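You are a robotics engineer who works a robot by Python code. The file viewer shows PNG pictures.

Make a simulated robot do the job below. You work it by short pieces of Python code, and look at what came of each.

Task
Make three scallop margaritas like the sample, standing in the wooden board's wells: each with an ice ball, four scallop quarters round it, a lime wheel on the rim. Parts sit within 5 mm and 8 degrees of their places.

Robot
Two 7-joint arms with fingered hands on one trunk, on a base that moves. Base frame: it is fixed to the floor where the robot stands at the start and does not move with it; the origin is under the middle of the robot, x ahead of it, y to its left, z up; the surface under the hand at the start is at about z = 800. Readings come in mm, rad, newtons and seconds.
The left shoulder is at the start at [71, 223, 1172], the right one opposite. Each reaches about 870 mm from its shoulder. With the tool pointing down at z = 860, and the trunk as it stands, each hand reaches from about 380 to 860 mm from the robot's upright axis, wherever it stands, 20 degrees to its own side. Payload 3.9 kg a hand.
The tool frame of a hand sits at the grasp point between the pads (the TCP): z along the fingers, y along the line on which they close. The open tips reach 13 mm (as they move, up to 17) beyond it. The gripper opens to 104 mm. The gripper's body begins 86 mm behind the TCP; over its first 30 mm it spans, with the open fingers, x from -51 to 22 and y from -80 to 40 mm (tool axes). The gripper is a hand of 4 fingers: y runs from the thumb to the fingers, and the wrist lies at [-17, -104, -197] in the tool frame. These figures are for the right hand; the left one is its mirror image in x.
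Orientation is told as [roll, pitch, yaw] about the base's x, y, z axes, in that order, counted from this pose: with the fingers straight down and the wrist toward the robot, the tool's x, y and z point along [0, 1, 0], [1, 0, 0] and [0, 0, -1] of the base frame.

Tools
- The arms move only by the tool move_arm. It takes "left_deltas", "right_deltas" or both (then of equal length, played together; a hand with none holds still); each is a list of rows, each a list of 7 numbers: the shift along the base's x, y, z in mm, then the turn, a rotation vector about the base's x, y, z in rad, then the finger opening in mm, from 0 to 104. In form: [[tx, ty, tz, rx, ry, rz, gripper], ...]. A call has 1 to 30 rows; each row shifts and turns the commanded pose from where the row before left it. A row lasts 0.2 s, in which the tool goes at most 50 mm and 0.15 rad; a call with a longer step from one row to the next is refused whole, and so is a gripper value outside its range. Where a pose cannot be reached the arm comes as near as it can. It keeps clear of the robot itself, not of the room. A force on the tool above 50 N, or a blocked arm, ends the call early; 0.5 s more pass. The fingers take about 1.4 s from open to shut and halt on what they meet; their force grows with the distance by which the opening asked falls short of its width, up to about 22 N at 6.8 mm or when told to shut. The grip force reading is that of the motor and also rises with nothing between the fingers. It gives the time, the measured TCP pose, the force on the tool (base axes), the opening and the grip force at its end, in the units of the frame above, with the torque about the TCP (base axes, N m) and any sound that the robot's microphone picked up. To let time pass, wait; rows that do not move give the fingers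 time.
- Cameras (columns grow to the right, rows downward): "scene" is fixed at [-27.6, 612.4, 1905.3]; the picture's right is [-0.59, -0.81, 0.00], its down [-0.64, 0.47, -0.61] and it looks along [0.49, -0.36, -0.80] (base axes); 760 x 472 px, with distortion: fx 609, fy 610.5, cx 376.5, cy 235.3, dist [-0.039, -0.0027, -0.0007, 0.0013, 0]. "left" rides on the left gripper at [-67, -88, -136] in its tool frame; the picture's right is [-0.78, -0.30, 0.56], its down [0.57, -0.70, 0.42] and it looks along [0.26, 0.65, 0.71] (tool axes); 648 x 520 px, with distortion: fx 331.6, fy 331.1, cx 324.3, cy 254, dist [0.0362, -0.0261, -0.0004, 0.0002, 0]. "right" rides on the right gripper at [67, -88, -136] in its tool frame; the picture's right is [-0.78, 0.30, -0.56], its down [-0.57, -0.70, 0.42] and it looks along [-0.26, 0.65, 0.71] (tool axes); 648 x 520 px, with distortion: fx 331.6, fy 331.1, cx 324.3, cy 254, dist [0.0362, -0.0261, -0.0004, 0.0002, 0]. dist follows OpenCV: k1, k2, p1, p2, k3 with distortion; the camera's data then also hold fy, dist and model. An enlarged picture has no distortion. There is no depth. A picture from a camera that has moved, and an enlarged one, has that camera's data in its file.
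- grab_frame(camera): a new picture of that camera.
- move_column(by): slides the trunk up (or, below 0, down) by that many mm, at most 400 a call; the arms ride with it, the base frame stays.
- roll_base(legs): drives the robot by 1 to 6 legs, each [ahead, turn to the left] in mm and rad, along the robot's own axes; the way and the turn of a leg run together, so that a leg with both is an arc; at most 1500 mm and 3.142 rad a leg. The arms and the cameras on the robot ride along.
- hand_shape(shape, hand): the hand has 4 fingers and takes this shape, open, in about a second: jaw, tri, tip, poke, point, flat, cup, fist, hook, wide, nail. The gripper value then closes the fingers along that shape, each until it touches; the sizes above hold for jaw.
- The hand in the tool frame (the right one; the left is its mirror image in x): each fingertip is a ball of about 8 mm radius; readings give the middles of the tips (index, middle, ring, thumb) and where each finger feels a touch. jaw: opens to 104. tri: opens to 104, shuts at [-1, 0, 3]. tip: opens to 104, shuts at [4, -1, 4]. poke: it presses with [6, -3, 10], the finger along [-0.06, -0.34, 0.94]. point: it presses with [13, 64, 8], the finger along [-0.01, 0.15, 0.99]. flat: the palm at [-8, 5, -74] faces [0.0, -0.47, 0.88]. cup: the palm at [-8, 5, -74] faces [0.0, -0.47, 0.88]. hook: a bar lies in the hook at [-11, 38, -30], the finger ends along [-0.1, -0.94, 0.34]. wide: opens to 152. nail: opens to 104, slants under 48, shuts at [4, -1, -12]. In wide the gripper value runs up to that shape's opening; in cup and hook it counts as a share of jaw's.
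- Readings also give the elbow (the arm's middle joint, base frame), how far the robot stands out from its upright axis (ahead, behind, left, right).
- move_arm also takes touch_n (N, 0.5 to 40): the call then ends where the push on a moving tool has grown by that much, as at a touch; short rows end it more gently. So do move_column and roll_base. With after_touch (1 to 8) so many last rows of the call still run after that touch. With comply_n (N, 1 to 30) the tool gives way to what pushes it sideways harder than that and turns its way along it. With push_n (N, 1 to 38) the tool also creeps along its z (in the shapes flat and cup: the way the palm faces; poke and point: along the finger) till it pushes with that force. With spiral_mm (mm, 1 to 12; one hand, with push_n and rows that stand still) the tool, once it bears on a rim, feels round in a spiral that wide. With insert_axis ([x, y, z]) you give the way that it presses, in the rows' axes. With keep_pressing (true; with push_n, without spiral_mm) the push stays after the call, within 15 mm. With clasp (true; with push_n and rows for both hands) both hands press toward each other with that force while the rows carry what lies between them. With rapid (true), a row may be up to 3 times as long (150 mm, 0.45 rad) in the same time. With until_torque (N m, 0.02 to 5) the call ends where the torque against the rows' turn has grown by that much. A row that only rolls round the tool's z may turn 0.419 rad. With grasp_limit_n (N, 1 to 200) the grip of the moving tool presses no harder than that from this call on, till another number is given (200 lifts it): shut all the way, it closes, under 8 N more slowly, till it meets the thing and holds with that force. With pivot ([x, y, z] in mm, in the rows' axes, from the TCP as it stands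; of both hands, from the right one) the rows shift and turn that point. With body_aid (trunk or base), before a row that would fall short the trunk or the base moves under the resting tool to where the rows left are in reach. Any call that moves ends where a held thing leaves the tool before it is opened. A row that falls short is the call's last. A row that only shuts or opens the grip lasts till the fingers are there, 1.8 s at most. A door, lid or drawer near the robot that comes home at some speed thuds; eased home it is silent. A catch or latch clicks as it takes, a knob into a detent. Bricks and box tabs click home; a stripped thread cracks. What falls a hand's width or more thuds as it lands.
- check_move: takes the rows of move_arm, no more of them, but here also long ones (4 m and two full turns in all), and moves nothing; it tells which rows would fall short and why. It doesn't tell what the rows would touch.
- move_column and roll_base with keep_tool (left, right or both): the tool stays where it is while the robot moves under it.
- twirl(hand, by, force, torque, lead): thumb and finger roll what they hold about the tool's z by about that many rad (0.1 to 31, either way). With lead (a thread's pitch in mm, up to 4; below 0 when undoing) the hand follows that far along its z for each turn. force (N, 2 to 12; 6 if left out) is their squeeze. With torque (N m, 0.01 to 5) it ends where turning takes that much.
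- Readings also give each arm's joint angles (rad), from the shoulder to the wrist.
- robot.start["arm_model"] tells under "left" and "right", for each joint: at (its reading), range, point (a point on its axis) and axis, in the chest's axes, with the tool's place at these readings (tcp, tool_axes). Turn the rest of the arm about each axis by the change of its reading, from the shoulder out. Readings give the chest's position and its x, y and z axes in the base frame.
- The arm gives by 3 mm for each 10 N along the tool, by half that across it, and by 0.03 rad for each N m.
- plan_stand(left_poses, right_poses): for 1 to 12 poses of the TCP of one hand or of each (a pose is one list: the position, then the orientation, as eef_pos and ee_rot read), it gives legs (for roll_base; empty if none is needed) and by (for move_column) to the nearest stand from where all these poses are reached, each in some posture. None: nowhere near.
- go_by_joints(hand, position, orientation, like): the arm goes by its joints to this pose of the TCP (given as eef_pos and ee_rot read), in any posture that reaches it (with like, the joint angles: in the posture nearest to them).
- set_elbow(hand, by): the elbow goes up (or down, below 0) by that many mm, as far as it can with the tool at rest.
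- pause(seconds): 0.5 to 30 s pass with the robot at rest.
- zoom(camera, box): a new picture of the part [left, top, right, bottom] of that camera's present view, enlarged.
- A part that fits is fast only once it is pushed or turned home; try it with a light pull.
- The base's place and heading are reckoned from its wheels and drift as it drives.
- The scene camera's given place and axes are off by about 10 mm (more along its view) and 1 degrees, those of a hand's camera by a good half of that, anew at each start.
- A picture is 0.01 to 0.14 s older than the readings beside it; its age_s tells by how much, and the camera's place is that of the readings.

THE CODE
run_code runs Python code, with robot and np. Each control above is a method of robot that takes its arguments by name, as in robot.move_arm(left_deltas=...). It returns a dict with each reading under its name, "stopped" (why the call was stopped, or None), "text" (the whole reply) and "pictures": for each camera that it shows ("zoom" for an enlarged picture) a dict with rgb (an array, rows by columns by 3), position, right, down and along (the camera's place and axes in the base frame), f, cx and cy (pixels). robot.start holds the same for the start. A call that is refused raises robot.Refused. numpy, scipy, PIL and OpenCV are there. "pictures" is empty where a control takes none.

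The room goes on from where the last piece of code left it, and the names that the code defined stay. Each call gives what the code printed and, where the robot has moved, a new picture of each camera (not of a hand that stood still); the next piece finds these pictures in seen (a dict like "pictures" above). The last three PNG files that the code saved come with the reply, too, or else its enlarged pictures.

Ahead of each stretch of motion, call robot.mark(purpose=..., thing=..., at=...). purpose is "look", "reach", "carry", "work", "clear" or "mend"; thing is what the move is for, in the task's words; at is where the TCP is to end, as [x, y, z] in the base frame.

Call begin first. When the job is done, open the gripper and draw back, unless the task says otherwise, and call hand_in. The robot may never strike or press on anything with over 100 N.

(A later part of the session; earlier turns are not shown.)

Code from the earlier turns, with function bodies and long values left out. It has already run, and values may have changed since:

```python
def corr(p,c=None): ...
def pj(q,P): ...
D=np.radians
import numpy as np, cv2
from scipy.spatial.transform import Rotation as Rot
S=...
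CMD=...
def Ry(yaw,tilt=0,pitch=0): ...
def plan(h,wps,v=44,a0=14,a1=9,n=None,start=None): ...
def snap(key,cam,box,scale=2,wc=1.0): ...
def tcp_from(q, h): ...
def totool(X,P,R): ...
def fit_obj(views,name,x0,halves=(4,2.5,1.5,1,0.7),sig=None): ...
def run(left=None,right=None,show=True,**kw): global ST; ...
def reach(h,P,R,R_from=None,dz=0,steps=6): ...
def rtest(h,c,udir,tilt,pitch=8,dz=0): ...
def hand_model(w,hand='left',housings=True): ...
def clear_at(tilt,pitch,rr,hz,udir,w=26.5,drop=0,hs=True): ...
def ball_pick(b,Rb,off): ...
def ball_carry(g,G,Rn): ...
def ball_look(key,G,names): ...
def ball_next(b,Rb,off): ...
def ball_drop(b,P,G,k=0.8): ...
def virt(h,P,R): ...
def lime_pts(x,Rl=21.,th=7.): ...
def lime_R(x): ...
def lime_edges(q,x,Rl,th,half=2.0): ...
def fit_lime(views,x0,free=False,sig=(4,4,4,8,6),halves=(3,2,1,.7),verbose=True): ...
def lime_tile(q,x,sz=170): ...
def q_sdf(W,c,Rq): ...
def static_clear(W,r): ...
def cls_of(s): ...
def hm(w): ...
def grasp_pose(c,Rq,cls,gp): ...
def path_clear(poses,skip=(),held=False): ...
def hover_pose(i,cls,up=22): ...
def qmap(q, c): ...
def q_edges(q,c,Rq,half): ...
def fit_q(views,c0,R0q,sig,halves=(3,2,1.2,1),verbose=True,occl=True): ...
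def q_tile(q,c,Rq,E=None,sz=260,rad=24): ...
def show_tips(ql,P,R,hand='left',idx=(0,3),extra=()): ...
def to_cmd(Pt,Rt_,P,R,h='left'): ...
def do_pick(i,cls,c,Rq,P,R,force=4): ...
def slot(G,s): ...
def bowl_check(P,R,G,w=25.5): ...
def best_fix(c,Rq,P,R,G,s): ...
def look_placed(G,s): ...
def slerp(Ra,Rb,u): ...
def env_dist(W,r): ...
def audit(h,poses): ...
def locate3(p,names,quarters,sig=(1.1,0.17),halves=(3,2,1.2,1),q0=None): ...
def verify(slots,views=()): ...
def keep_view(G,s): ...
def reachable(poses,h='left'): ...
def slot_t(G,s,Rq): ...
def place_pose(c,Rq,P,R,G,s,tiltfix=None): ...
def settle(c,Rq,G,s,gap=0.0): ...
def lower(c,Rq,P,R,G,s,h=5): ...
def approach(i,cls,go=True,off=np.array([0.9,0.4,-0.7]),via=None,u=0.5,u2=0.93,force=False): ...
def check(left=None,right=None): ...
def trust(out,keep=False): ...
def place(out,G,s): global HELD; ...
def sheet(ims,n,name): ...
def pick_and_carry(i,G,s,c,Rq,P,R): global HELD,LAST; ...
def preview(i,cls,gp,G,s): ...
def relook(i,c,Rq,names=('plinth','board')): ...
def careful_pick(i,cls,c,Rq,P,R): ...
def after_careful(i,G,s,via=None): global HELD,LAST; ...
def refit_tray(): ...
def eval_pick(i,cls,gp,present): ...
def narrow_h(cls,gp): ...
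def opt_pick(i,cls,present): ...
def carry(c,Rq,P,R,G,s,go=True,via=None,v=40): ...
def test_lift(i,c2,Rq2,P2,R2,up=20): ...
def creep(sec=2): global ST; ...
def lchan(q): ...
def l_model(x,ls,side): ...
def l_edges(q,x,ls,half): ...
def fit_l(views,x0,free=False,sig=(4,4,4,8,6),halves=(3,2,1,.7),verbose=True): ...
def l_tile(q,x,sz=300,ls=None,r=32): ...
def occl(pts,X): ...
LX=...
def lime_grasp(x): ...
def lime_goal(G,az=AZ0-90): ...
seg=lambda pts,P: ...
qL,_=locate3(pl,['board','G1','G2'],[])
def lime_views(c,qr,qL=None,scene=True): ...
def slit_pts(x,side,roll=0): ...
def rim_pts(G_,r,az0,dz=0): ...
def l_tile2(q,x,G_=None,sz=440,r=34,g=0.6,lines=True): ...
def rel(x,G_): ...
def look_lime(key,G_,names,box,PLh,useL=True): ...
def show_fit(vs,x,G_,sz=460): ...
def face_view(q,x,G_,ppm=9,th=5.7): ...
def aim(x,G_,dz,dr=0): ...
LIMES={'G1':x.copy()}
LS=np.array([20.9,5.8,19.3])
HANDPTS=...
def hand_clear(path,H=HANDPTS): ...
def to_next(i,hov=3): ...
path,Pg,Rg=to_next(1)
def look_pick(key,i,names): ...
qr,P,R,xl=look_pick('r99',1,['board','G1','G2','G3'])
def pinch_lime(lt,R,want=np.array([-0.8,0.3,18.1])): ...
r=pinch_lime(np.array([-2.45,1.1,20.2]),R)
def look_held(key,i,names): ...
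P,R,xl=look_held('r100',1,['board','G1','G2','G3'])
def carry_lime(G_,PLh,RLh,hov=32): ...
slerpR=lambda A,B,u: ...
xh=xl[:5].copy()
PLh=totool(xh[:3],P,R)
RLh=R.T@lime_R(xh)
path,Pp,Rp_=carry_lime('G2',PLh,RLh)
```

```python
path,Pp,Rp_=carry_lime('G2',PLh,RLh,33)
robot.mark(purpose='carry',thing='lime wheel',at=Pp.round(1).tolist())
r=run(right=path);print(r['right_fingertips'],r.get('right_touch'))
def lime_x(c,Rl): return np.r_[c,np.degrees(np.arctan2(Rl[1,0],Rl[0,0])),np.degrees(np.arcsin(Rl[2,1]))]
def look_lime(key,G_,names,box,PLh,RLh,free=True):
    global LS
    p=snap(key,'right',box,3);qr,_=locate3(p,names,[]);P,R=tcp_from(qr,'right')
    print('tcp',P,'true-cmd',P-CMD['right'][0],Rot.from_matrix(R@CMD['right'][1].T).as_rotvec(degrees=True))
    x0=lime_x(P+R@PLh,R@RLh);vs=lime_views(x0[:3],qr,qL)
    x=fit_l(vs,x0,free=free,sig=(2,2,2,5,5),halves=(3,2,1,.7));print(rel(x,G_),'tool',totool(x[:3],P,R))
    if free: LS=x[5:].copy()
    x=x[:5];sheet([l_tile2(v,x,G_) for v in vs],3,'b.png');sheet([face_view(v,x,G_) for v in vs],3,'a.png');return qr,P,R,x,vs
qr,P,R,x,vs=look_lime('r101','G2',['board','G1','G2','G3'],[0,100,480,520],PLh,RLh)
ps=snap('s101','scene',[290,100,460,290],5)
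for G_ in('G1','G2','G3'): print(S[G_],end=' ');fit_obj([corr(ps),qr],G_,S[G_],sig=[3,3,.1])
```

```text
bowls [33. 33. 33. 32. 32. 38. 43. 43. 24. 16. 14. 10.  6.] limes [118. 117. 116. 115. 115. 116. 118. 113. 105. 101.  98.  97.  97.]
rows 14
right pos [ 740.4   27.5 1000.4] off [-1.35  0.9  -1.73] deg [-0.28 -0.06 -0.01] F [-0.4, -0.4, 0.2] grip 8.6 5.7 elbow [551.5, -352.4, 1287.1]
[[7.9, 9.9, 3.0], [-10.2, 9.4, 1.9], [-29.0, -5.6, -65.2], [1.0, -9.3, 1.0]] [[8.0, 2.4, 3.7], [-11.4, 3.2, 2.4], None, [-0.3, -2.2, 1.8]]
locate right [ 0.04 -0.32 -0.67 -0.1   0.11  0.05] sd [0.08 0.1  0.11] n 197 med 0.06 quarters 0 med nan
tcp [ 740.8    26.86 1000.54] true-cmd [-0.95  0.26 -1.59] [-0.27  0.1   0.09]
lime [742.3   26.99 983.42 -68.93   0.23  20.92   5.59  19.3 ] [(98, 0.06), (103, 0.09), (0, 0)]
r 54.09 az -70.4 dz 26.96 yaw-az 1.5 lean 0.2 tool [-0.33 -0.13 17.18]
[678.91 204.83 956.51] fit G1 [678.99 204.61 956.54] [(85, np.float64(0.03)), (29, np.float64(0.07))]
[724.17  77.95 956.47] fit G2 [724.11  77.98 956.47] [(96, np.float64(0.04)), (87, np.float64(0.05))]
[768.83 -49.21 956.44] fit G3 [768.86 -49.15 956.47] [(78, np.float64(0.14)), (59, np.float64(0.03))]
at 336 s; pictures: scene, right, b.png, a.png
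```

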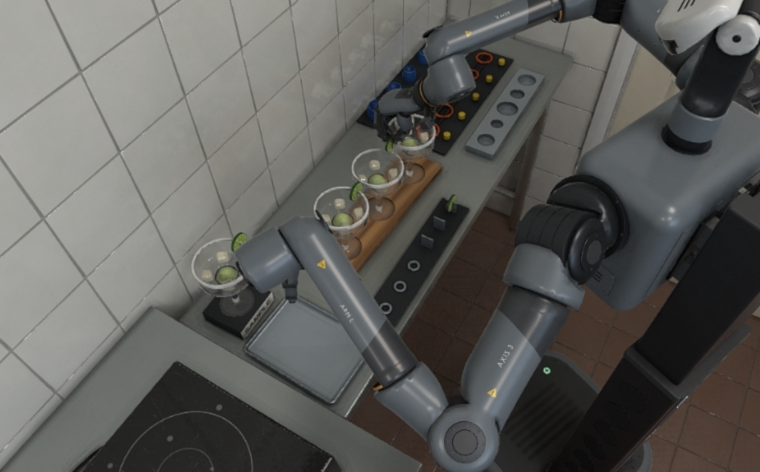

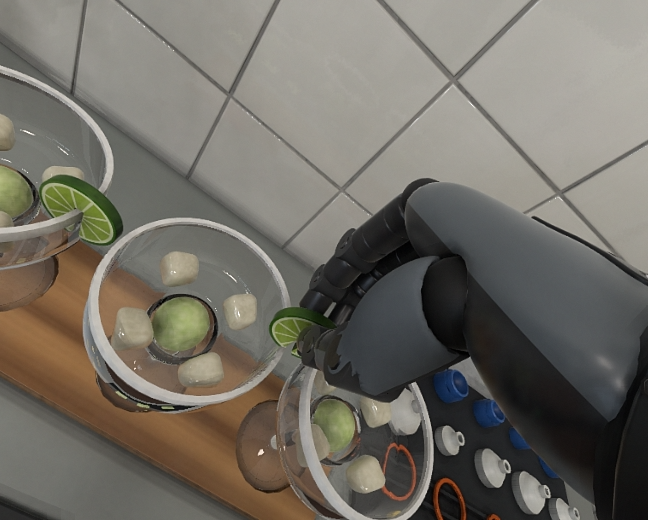

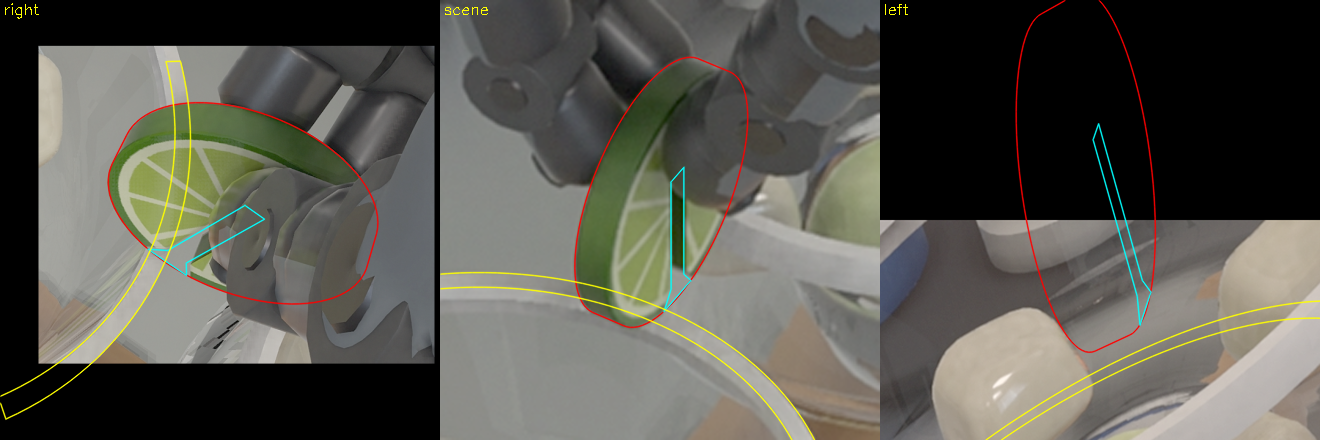

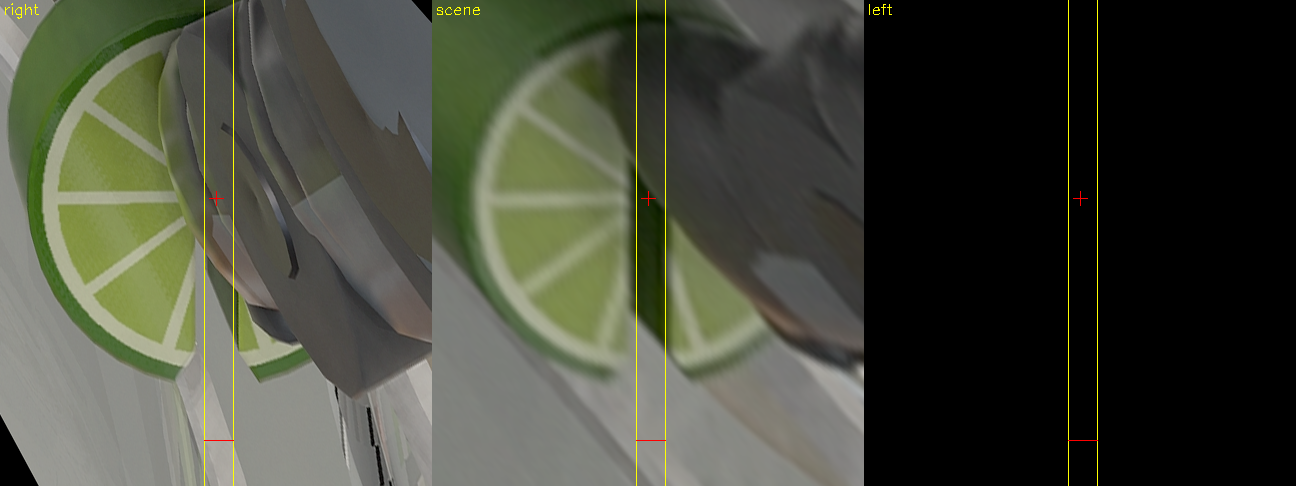

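```python
PLh=totool(x[:3],P,R);RLh=R.T@lime_R(x)
P1,R1,g=aim(x,'G2',-4.3,dr=0.7);Pc=CMD['right'][0];d=P1-Pc;print(d)
path=[(Pc+d*[a,a,b],R1,g) for a,b in((.7,.08),(1,.22),(1,.37),(1,.52),(1,.67),(1,.81),(1,.92),(1,1))]
r=run(right=path,touch_n=1.5);print(r.get('right_touch'))
qr,P,R,x,vs=look_lime('r102','G2',['board','G1','G2','G3'],[0,100,480,520],PLh,RLh,free=False)
ps=snap('s102','scene',[290,100,460,290],5);fit_obj([corr(ps),qr],'G2',S['G2'],sig=[3,3,.1])
```

```text
[  1.59  -0.44 -31.26]
right pos [743.9  26.5 970.4] off [ 0.56  0.33 -0.48] deg [-0.28 -0.06  0.06] F [-0.7, -0.3, 0.2] grip 8.7 6.3 elbow [552.4, -347.6, 1273.6]
[[7.8, 4.3, 1.9], [-11.3, 3.2, 3.4], None, [0.1, -2.0, 1.8]]
locate right [-0.11  0.45 -0.18 -0.07  0.05  0.07] sd [0.07 0.1  0.11] n 169 med 0.05 quarters 0 med nan
tcp [743.07  27.   970.  ] true-cmd [-0.27  0.83 -0.87] [-0.26  0.02  0.15]
lime [744.65  27.04 952.91 -68.21   0.52] [(88, 0.07), (88, 0.11), (0, 0)]
r 54.87 az -68.1 dz -3.56 yaw-az -0.1 lean 0.5 tool [-0.43 -0.12 17.16]
fit G2 [724.14  77.96 956.44] [(93, np.float64(0.05)), (83, np.float64(0.05))]
at 338 s; pictures: scene, right, b.png, a.png
```

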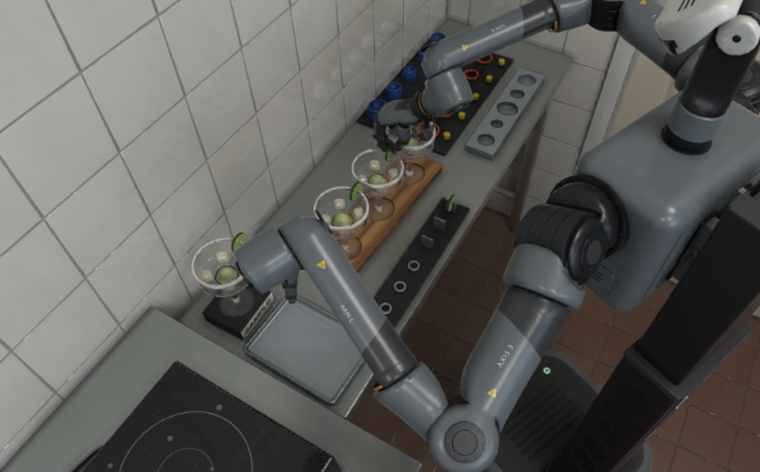

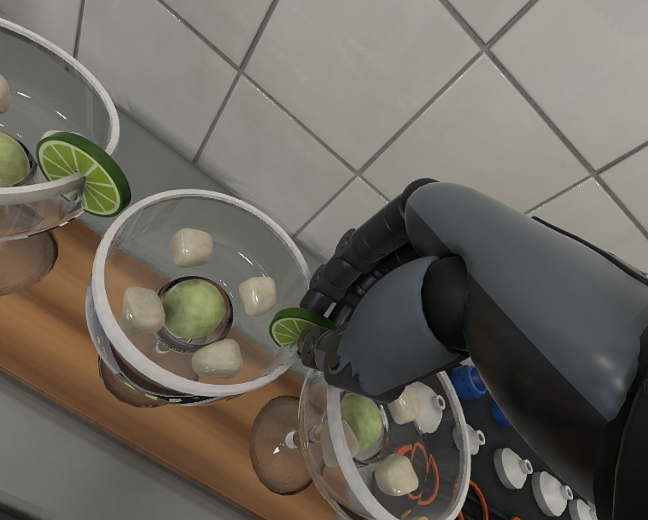

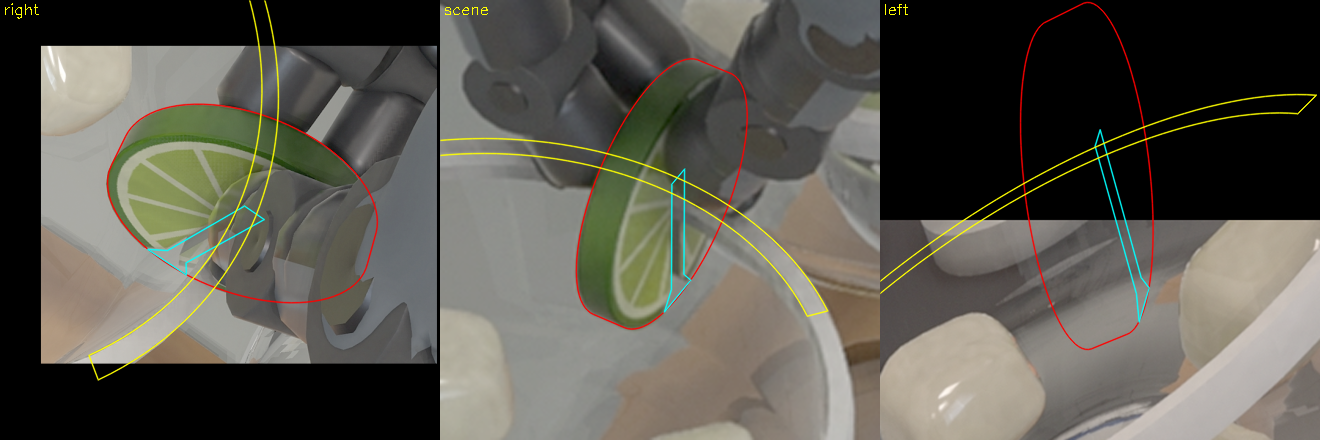

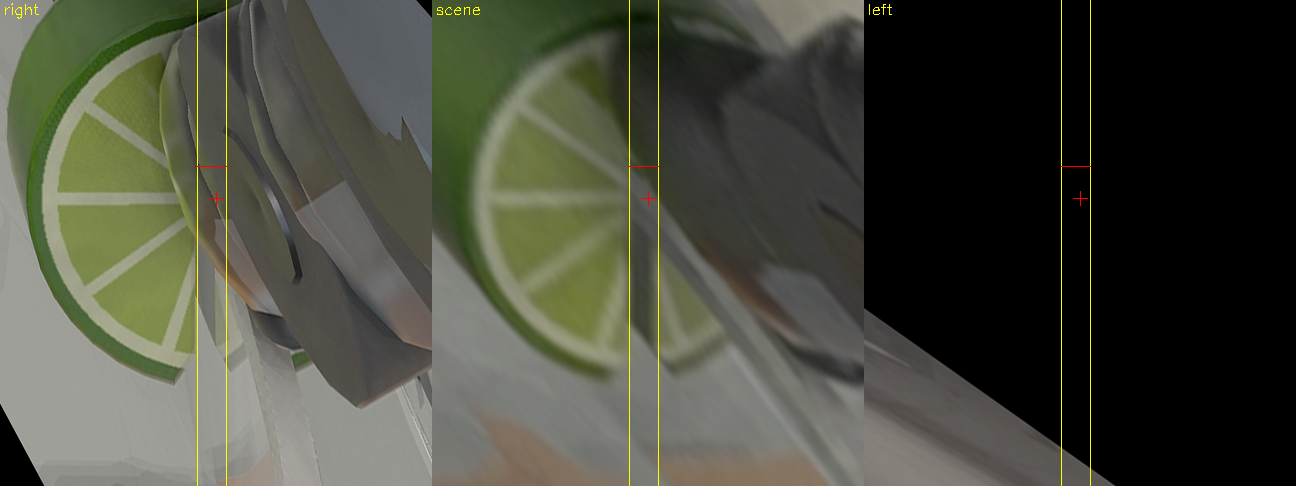

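```python
def let_go():
    Pc,Rc,g=CMD['right'];robot.mark(purpose='clear',thing='lime wheel',at=(Pc+[0,0,5]).round(1).tolist())
    r=run(right=[(Pc,Rc,10),(Pc+[0,0,.5],Rc,14),(Pc+[0,0,2.5],Rc,18),(Pc+[0,0,5],Rc,23)]);print(r.get('right_touch'));return r
xprev=x.copy();r=let_go()
def look_free(key,G_,names,box,x0):
    p=snap(key,'right',box,3);qr,_=locate3(p,names,[]);vs=lime_views(x0[:3],qr,None)
    x=fit_l(vs,x0,free=True,sig=(2,2,2,5,5),halves=(3,2,1,.7))[:5];print(rel(x,G_))
    sheet([l_tile2(v,x,G_) for v in vs]+[face_view(vs[0],x,G_)],3,'b.png');return qr,x
qr,x=look_free('r103','G2',['board','G1','G2','G3'],[0,100,480,520],xprev-[0,0,1,0,0])
```

```text
right pos [742.2  27.5 974.8] off [-1.14  1.33 -1.08] deg [-0.28 -0.06  0.06] F [-0.3, -0.3, -0.6] grip 23.1 0.1 elbow [553.5, -348.4, 1276.1]
None
locate right [-0.16  0.15 -0.53 -0.08  0.1   0.02] sd [0.07 0.1  0.11] n 162 med 0.05 quarters 0 med nan
lime [744.93  27.19 951.38 -68.25  -0.19  20.83   5.62  19.24] [(100, 0.05), (106, 0.09)]
r 54.84 az -67.8 dz -5.08 yaw-az -0.5 lean -0.2
at 339 s; pictures: scene, right, b.png
```

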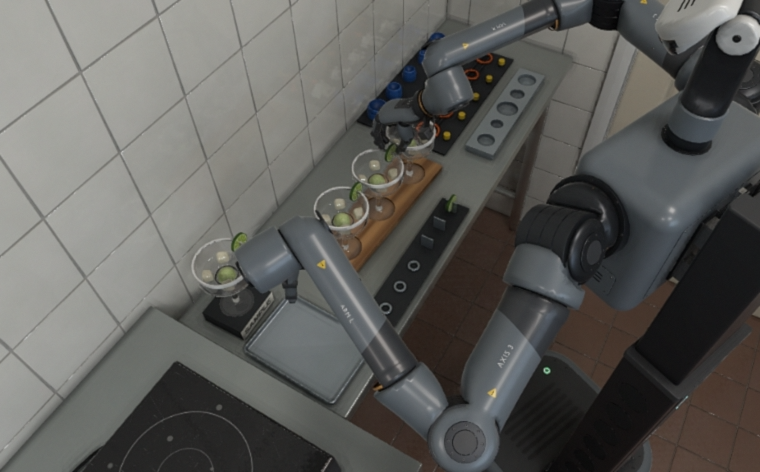

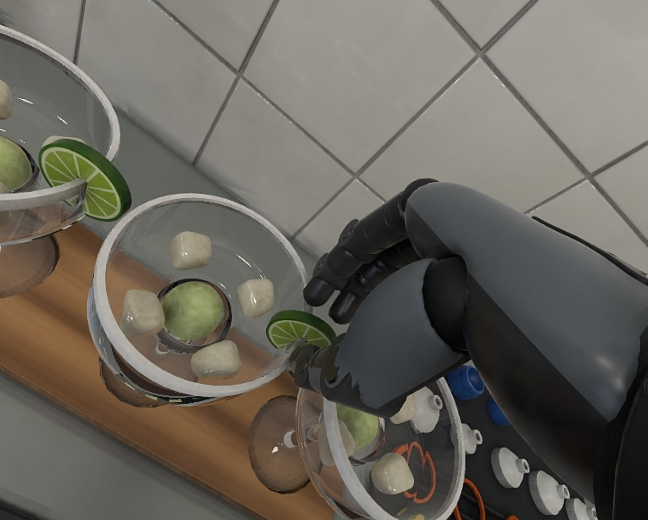

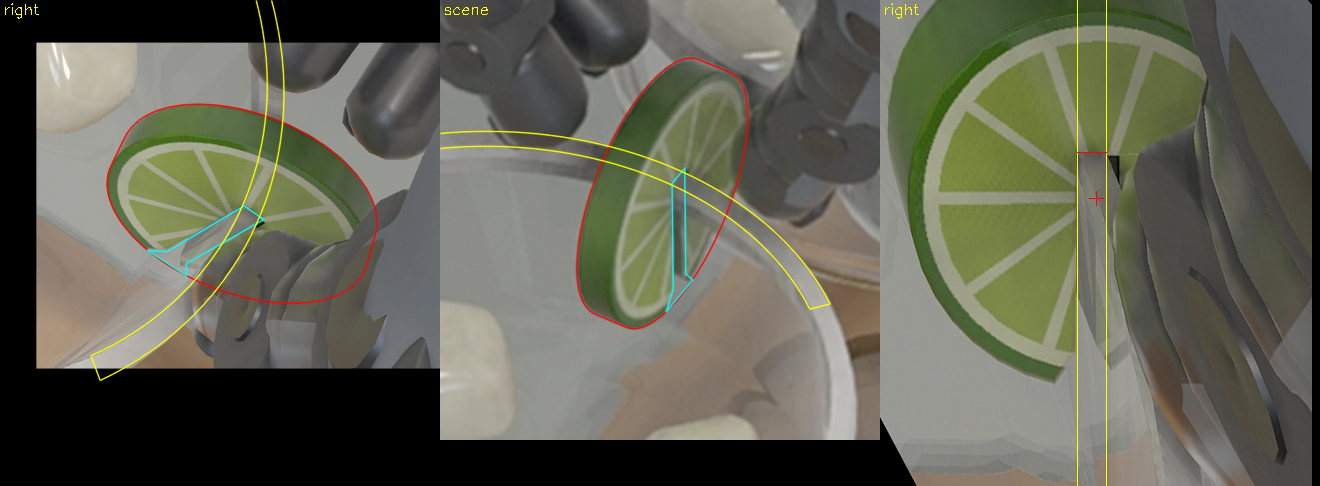

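```python
LIMES['G2']=x.copy();LS=np.array([20.9,5.8,19.3])
def to_next(i,hov=3):
    Pc,Rc,g=CMD['right'];Pg,Rg=lime_grasp(LX[i]);Pg=Pg+[1.5,-1,0];up=[(Pc+[0,0,z],Rc,24) for z in(8,22)]
    d=Pg-Pc;d[2]=0
    rest=plan('right',[(Pc+0.06*d+[0,0,37],Rc,26,12),(Pc+0.92*d+[0,0,31],Rg,26,70),(Pg+[0,0,25],Rg,26,5),(Pg+[0,0,hov],Rg,26)],start=up[-1],v=42,a0=30,a1=8)
    path=up+rest;hand_clear(path);print(len(path));return path,Pg,Rg
path,Pg,Rg=to_next(2);ok=check(right=path);m=audit('right',path)
if ok and m>50:
    robot.mark(purpose='reach',thing='lime wheel',at=Pg.round(1).tolist())
    r=run(right=path);print(r.get('right_touch'))
    qr,P,R,xl=look_pick('r104',2,['board','G2','G3'])
```

```text
bowls [21. 34. 42. 42. 37. 32. 23. 24. 24. 24. 24.] limes [14. 22. 27. 38. 61. 69. 73. 73. 75. 76. 78.]
12
12 rows: in reach
ik err 0.0 margin 0.43 arm: counter/glass/lime/wall/low [557. 145. 427. 254. 130.] q [ 1.49  0.66 -1.74  1.89 -2.44  0.96 -1.6 ]
right pos [620.9 -55.  856.4] off [-2.51  0.48 -0.2 ] deg [-0.21 -0.09  0.02] F [-0.3, -1.4, 0.0] grip 26.8 0.0 elbow [540.9, -404.8, 1230.6]
None
locate right [-0.32  0.27 -0.55 -0.02  0.04  0.05] sd [0.27 0.18 0.09] n 139 med 0.03 quarters 0 med nan
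lime [622.71 -55.1  835.48 -67.94  -0.46  21.18   5.75  19.4 ] [(101, 0.07), (108, 0.24), (52, 0.08)]
tcp [621.31 -54.44 855.46] true-cmd [-2.1   1.04 -1.14] [-0.12  0.03  0.14] lime in tool [-1.12  1.05 19.99] [-1.04  0.86 19.57]
at 342 s; pictures: scene, right, b.png
```

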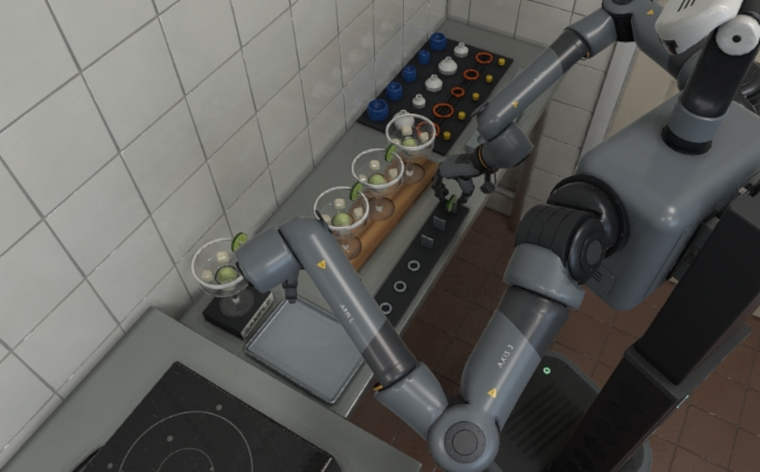

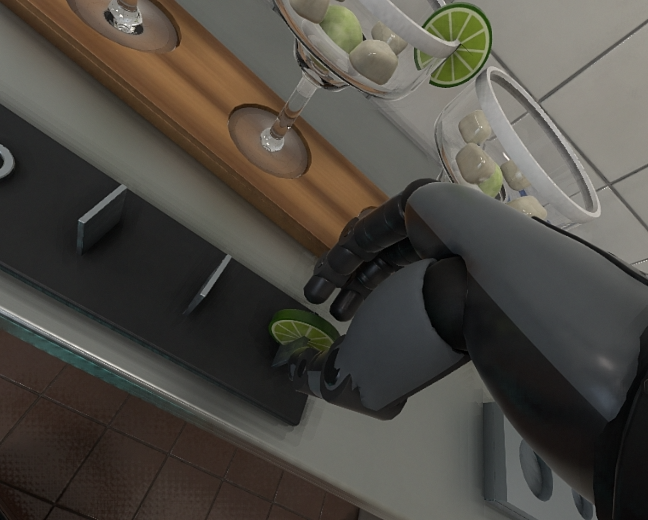

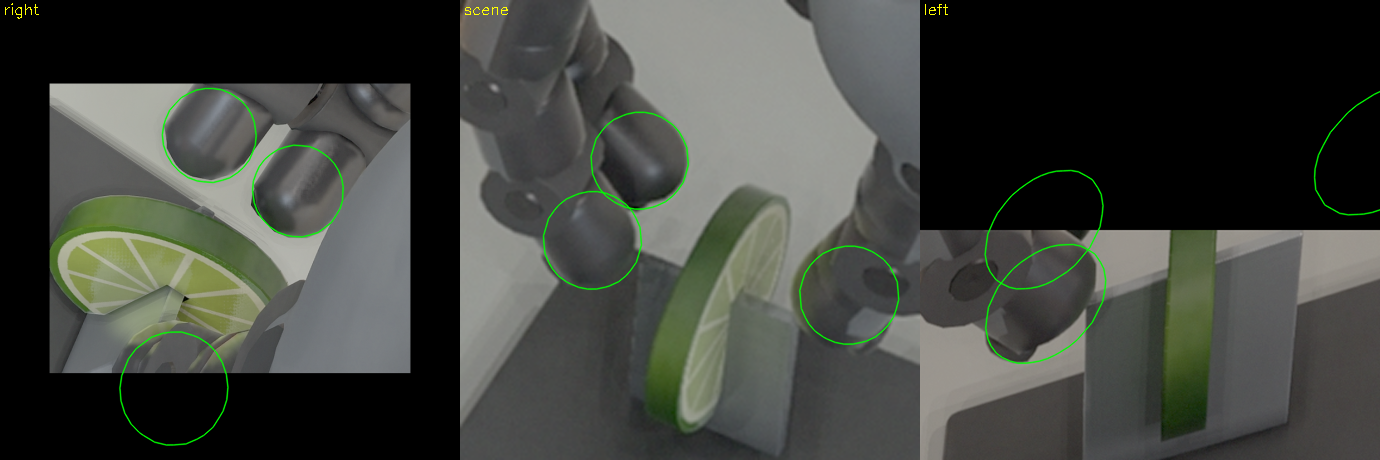

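```python
r=pinch_lime(np.array([-1.1,0.95,19.8]),R)
P,R,xl=look_held('r105',2,['board','G2','G3'])
```

```text
shift [ 0.71 -0.03 -1.7 ]
right pos [622.  -55.6 853.4] off [-2.13 -0.1  -1.5 ] deg [-0.11 -0.04  0.02] F [-0.2, 0.2, -0.3] grip 10.5 5.4 elbow [539.8, -405.8, 1230.4]
[[7.9, 10.8, 3.2], [-11.0, 9.6, 3.1], [-30.7, -6.3, -63.1], [-0.3, -8.9, 1.2]] [[8.0, 4.3, 1.8], [-11.1, 3.9, 2.0], None, [0.2, -2.2, 2.4]]
locate right [ 0.13  0.6  -0.08 -0.   -0.    0.05] sd [0.27 0.18 0.09] n 140 med 0.03 quarters 0 med nan
lime [622.61 -54.75 836.57 -70.06  -6.55  20.69   5.89  18.81] [(101, 0.08), (102, 0.11), (33, 0.08)]
tcp [622.62 -55.08 853.79] lime in tool [ 0.33  0.13 17.22]
at 345 s; pictures: scene, right, b.png
```

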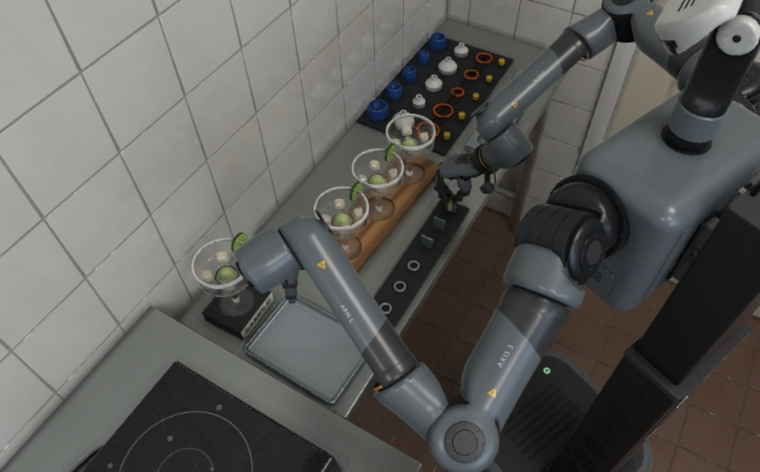

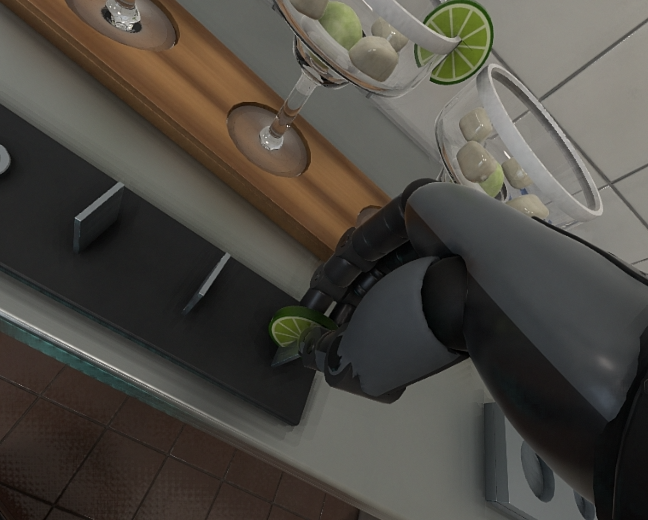

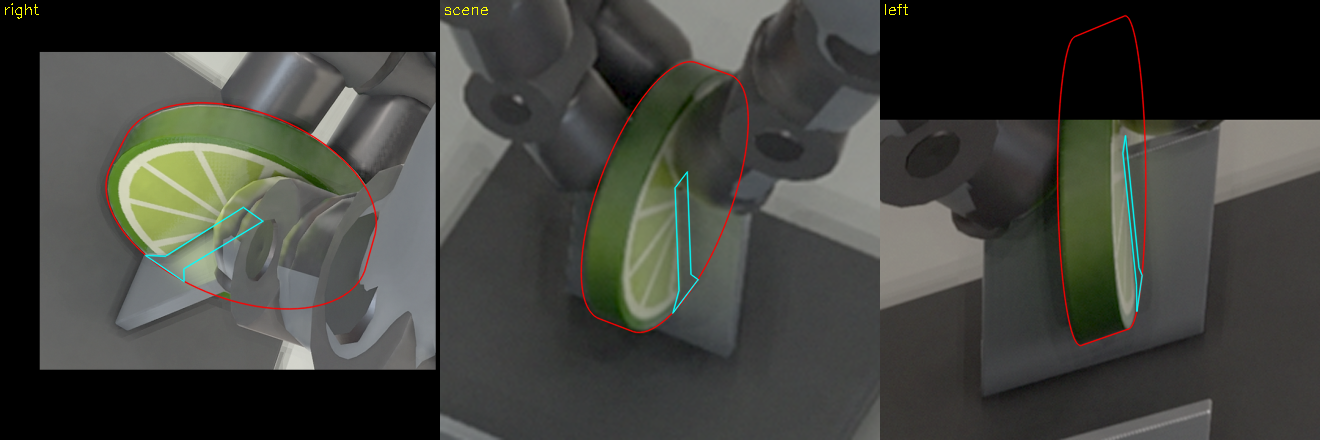

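```python
xh=xl[:5].copy();xh[4]=-5.6
PLh=totool(xh[:3],P,R);RLh=R.T@lime_R(xh)
path,Pp,Rp_=carry_lime('G3',PLh,RLh,33);ok=check(right=path);m=audit('right',path)
if ok and m>50:
    robot.mark(purpose='carry',thing='lime wheel',at=Pp.round(1).tolist())
    r=run(right=path);print(r['right_fingertips'],r.get('right_touch'))
    qL_=qL;qL=None
    qr,P,R,x,vs=look_lime('r106','G3',['board','G2','G3'],[0,60,440,520],PLh,RLh)
    ps=snap('s106','scene',[290,100,460,290],5)
    for G_ in('G2','G3'): print(S[G_],end=' ');fit_obj([corr(ps),qr],G_,S[G_],sig=[3,3,.1])
```

```text
bowls [31. 31. 31. 30. 29. 37. 38. 29. 15. 15. 13.  9.  5.] limes [84. 83. 83. 82. 82. 81. 84. 79. 78. 83. 88. 93. 95.]
rows 14
14 rows: in reach
ik err 0.0 margin 0.42 arm: counter/glass/lime/wall/low [555. 146. 470. 271. 131.] q [ 1.63  0.89 -1.63  1.6  -1.93  0.72 -2.26]
right pos [ 784.6  -99.4 1000.7] off [-2.2   1.62 -0.67] deg [-0.09  0.41 -0.02] F [1.6, 0.2, 0.0] grip 4.1 5.8 elbow [519.6, -448.0, 1293.1]
[[8.2, 10.2, 4.3], [-10.9, 9.0, 4.2], [-30.3, -5.2, -64.5], [1.4, -8.7, 2.0]] [[7.1, 3.9, 2.5], [-11.1, 2.4, 3.1], None, [-0.6, -2.2, 3.0]]
locate right [-0.08  0.39 -0.99 -0.01  0.16  0.01] sd [0.1  0.1  0.15] n 143 med 0.04 quarters 0 med nan
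tcp [ 784.51  -99.92 1000.06] true-cmd [-2.29  1.1  -1.31] [-0.08  0.43 -0.05]
lime [785.55 -99.13 982.07 -71.68   0.18  20.74   5.87  19.11] [(96, 0.07), (112, 0.11)]
r 52.65 az -71.5 dz 25.63 yaw-az -0.2 lean 0.2 tool [ 0.38 -0.35 18.03]
[724.17  77.95 956.47] fit G2 [724.14  77.94 956.44] [(95, np.float64(0.04)), (39, np.float64(0.06))]
[768.83 -49.21 956.44] fit G3 [768.84 -49.18 956.45] [(98, np.float64(0.13)), (83, np.float64(0.05))]
at 348 s; pictures: scene, right, b.png, a.png
```

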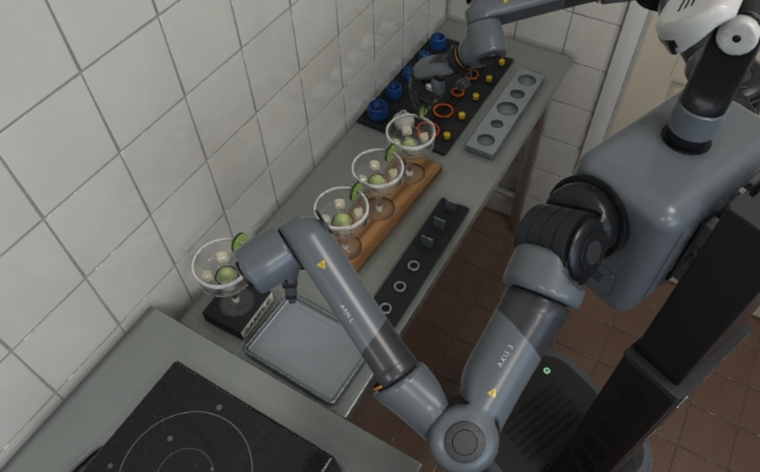

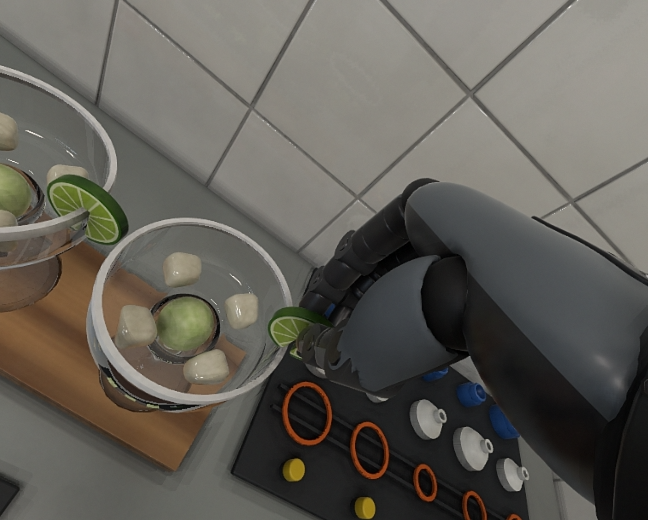

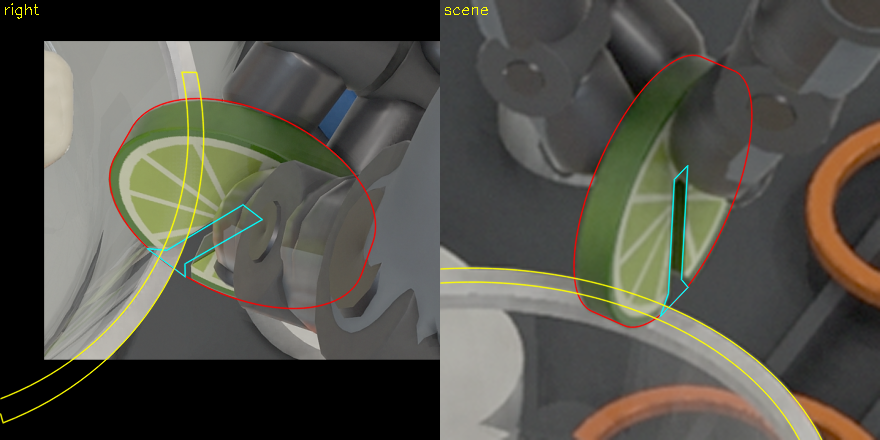

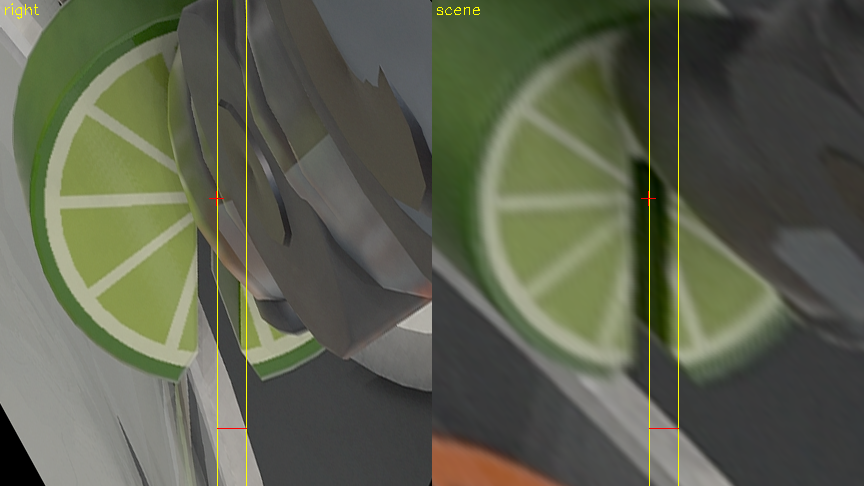

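```python
PLh=totool(x[:3],P,R);RLh=R.T@lime_R(x)
P1,R1,g=aim(x,'G3',-4.3,dr=0.3);P1=P1-0.5*np.array([np.cos(D(21)),np.sin(D(21)),0]);Pc,Rc,_=CMD['right'];d=P1-Pc;print(d)
path=[(Pc+d*[a,a,b],slerpR(Rc,R1,a),g) for a,b in((.6,.04),(1,.14),(1,.29),(1,.45),(1,.62),(1,.78),(1,.91),(1,1))]
r=run(right=path,touch_n=1.5);print(r.get('right_touch'))
qr,P,R,x,vs=look_lime('r107','G3',['board','G2','G3'],[0,60,440,520],PLh,RLh,free=False)
ps=snap('s107','scene',[290,100,460,290],5);fit_obj([corr(ps),qr],'G3',S['G3'],sig=[3,3,.1])
```

```text
[  2.39  -1.28 -29.93]
right pos [ 788.  -100.8  970.5] off [-1.19  1.5  -0.94] deg [-0.49 -0.23 -0.18] F [-0.5, 0.2, 0.6] grip 4.5 6.3 elbow [521.3, -446.4, 1280.0]
STOPPED stopped in row 8 (right hand): the force on the tool changed by as much as was asked; the commanded pose now lies on the row's line, as far along as the tool got
[[7.9, 2.9, 3.1], [-10.5, 2.1, 3.2], None, [0.1, -3.2, 2.5]]
locate right [-0.74 -0.34 -0.51 -0.14  0.06 -0.  ] sd [0.09 0.11 0.15] n 131 med 0.07 quarters 0 med nan
tcp [ 788.11 -101.35  970.8 ] true-cmd [-1.08  0.94 -0.64] [-0.41 -0.07 -0.05]
lime [ 789.22 -100.53  952.91  -67.32    1.93] [(90, 0.06), (96, 0.13)]
r 55.23 az -68.3 dz -3.53 yaw-az 1.0 lean 1.9 tool [ 0.47 -0.34 17.93]
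fit G3 [768.83 -49.31 956.53] [(98, np.float64(0.1)), (85, np.float64(0.05))]
at 350 s; pictures: scene, right, b.png, a.png
```

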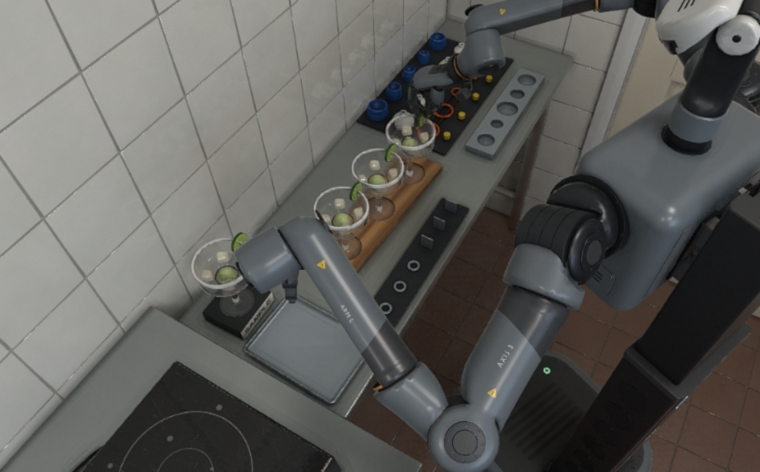

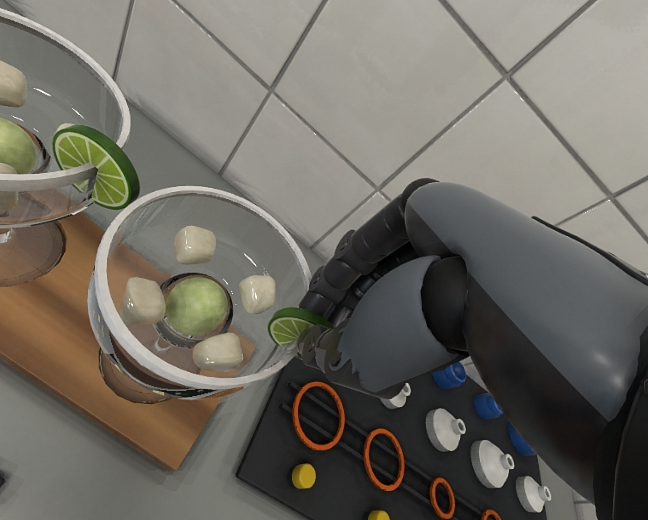

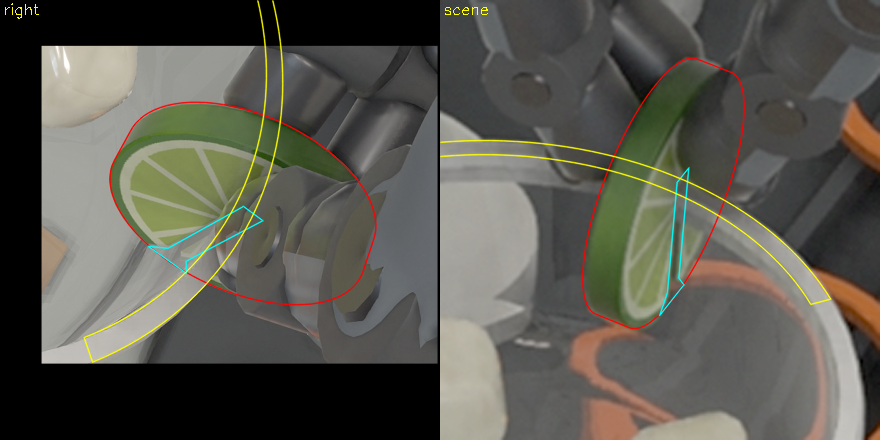

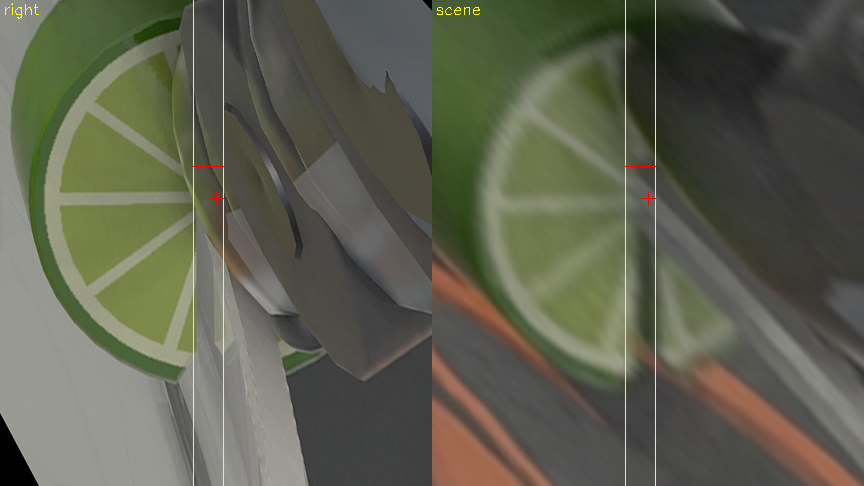

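```python
xprev=x.copy();r=let_go()
qr,x=look_free('r108','G3',['board','G2','G3'],[0,60,440,520],xprev-[0,0,1.3,0,1.5])
```

```text
right pos [ 787.6 -101.4  976. ] off [-1.59  0.9  -0.44] deg [-0.49 -0.23 -0.18] F [0.3, -0.7, 0.4] grip 23.5 0.0 elbow [525.2, -447.2, 1281.6]
None
locate right [-0.17 -0.09 -0.47 -0.11  0.02  0.03] sd [0.09 0.11 0.15] n 134 med 0.05 quarters 0 med nan
lime [ 789.61 -100.71  951.32  -67.49   -0.25   20.94    5.9    19.36] [(102, 0.08), (138, 0.12)]
r 55.54 az -68.0 dz -5.12 yaw-az 0.5 lean -0.3
at 353 s; pictures: scene, right, b.png
```

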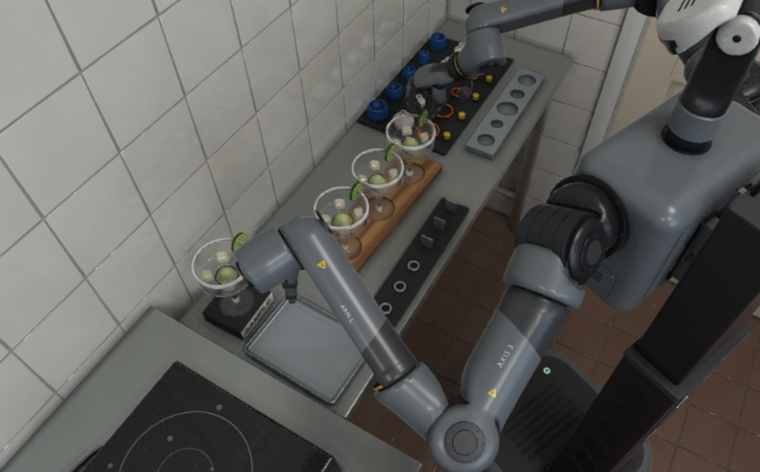

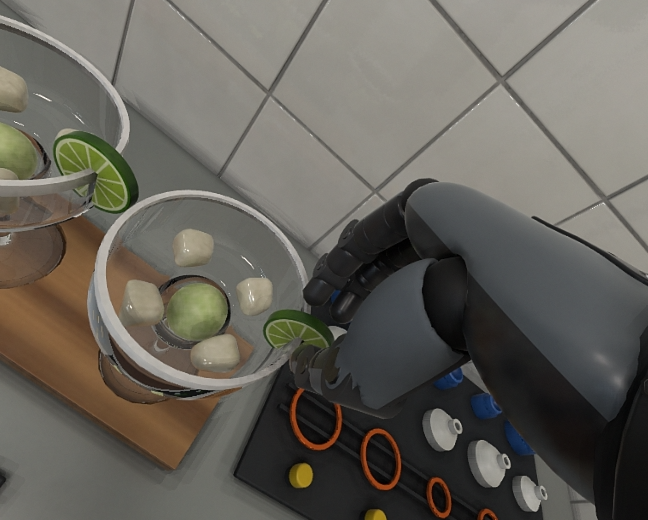

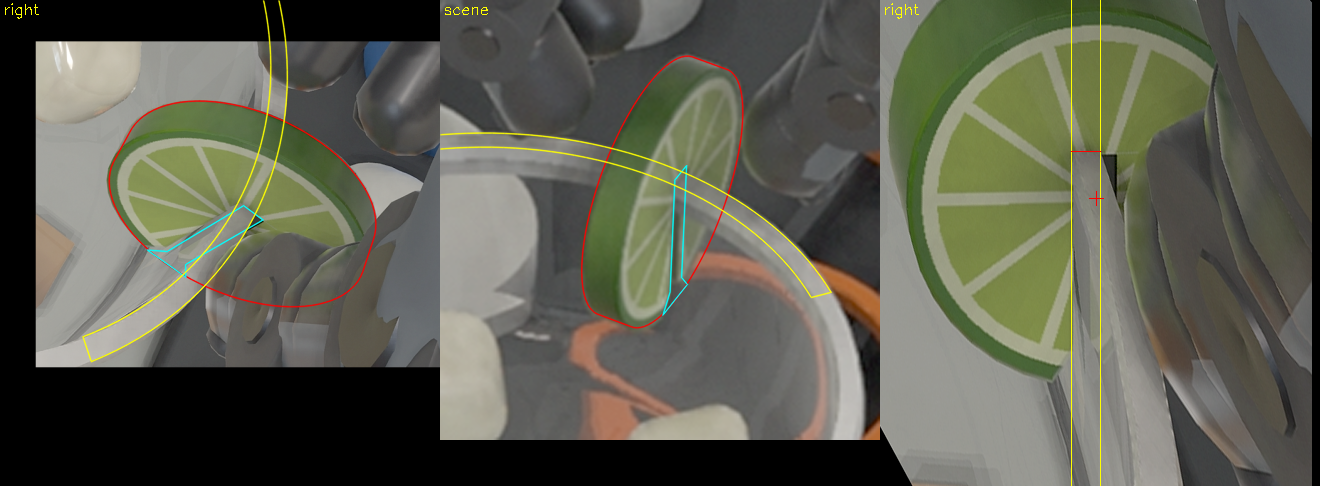

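```python
LIMES['G3']=x.copy()
Pc,Rc,g=CMD['right'];up=[(Pc+[0,0,z],Rc,24) for z in(8,22)];Pe=np.array([650,-150,1060.])
path=up+plan('right',[(Pc+[-5,-2,50],Rc,30,25),(Pe,Ry(25),70)],start=up[-1],v=40,a0=30,a1=9)
hand_clear(path);ok=check(right=path);m=audit('right',path)
qv=virt('right',Pe,Ry(25));print([pj(qv,S[g_])[0].round() for g_ in('G1','G2','G3')])
if ok and m>50:
    robot.mark(purpose='clear',thing='finished scallop margaritas',at=Pe.tolist())
    r=run(right=path)
```

```text
bowls [ 22.  37.  56.  69.  81.  92. 102. 108.] limes [ 14.  26.  41.  59.  81. 102. 118. 127.]
9 rows: in reach
ik err 0.0 margin 0.39 arm: counter/glass/lime/wall/low [691. 174. 539. 269. 249.] q [ 1.71  1.27 -1.54  2.12 -1.82  0.92 -2.21]
[array([31., -2.]), array([166., 113.]), array([278., 208.])]
right pos [ 647.1 -149.5 1058.6] off [-2.9  0.5 -1.4] deg [-0.08 -0.23  0.27] F [0.2, -0.6, -0.7] grip 69.7 0.1 elbow [450.4, -521.2, 1338.1]
at 355 s; pictures: scene, right
```

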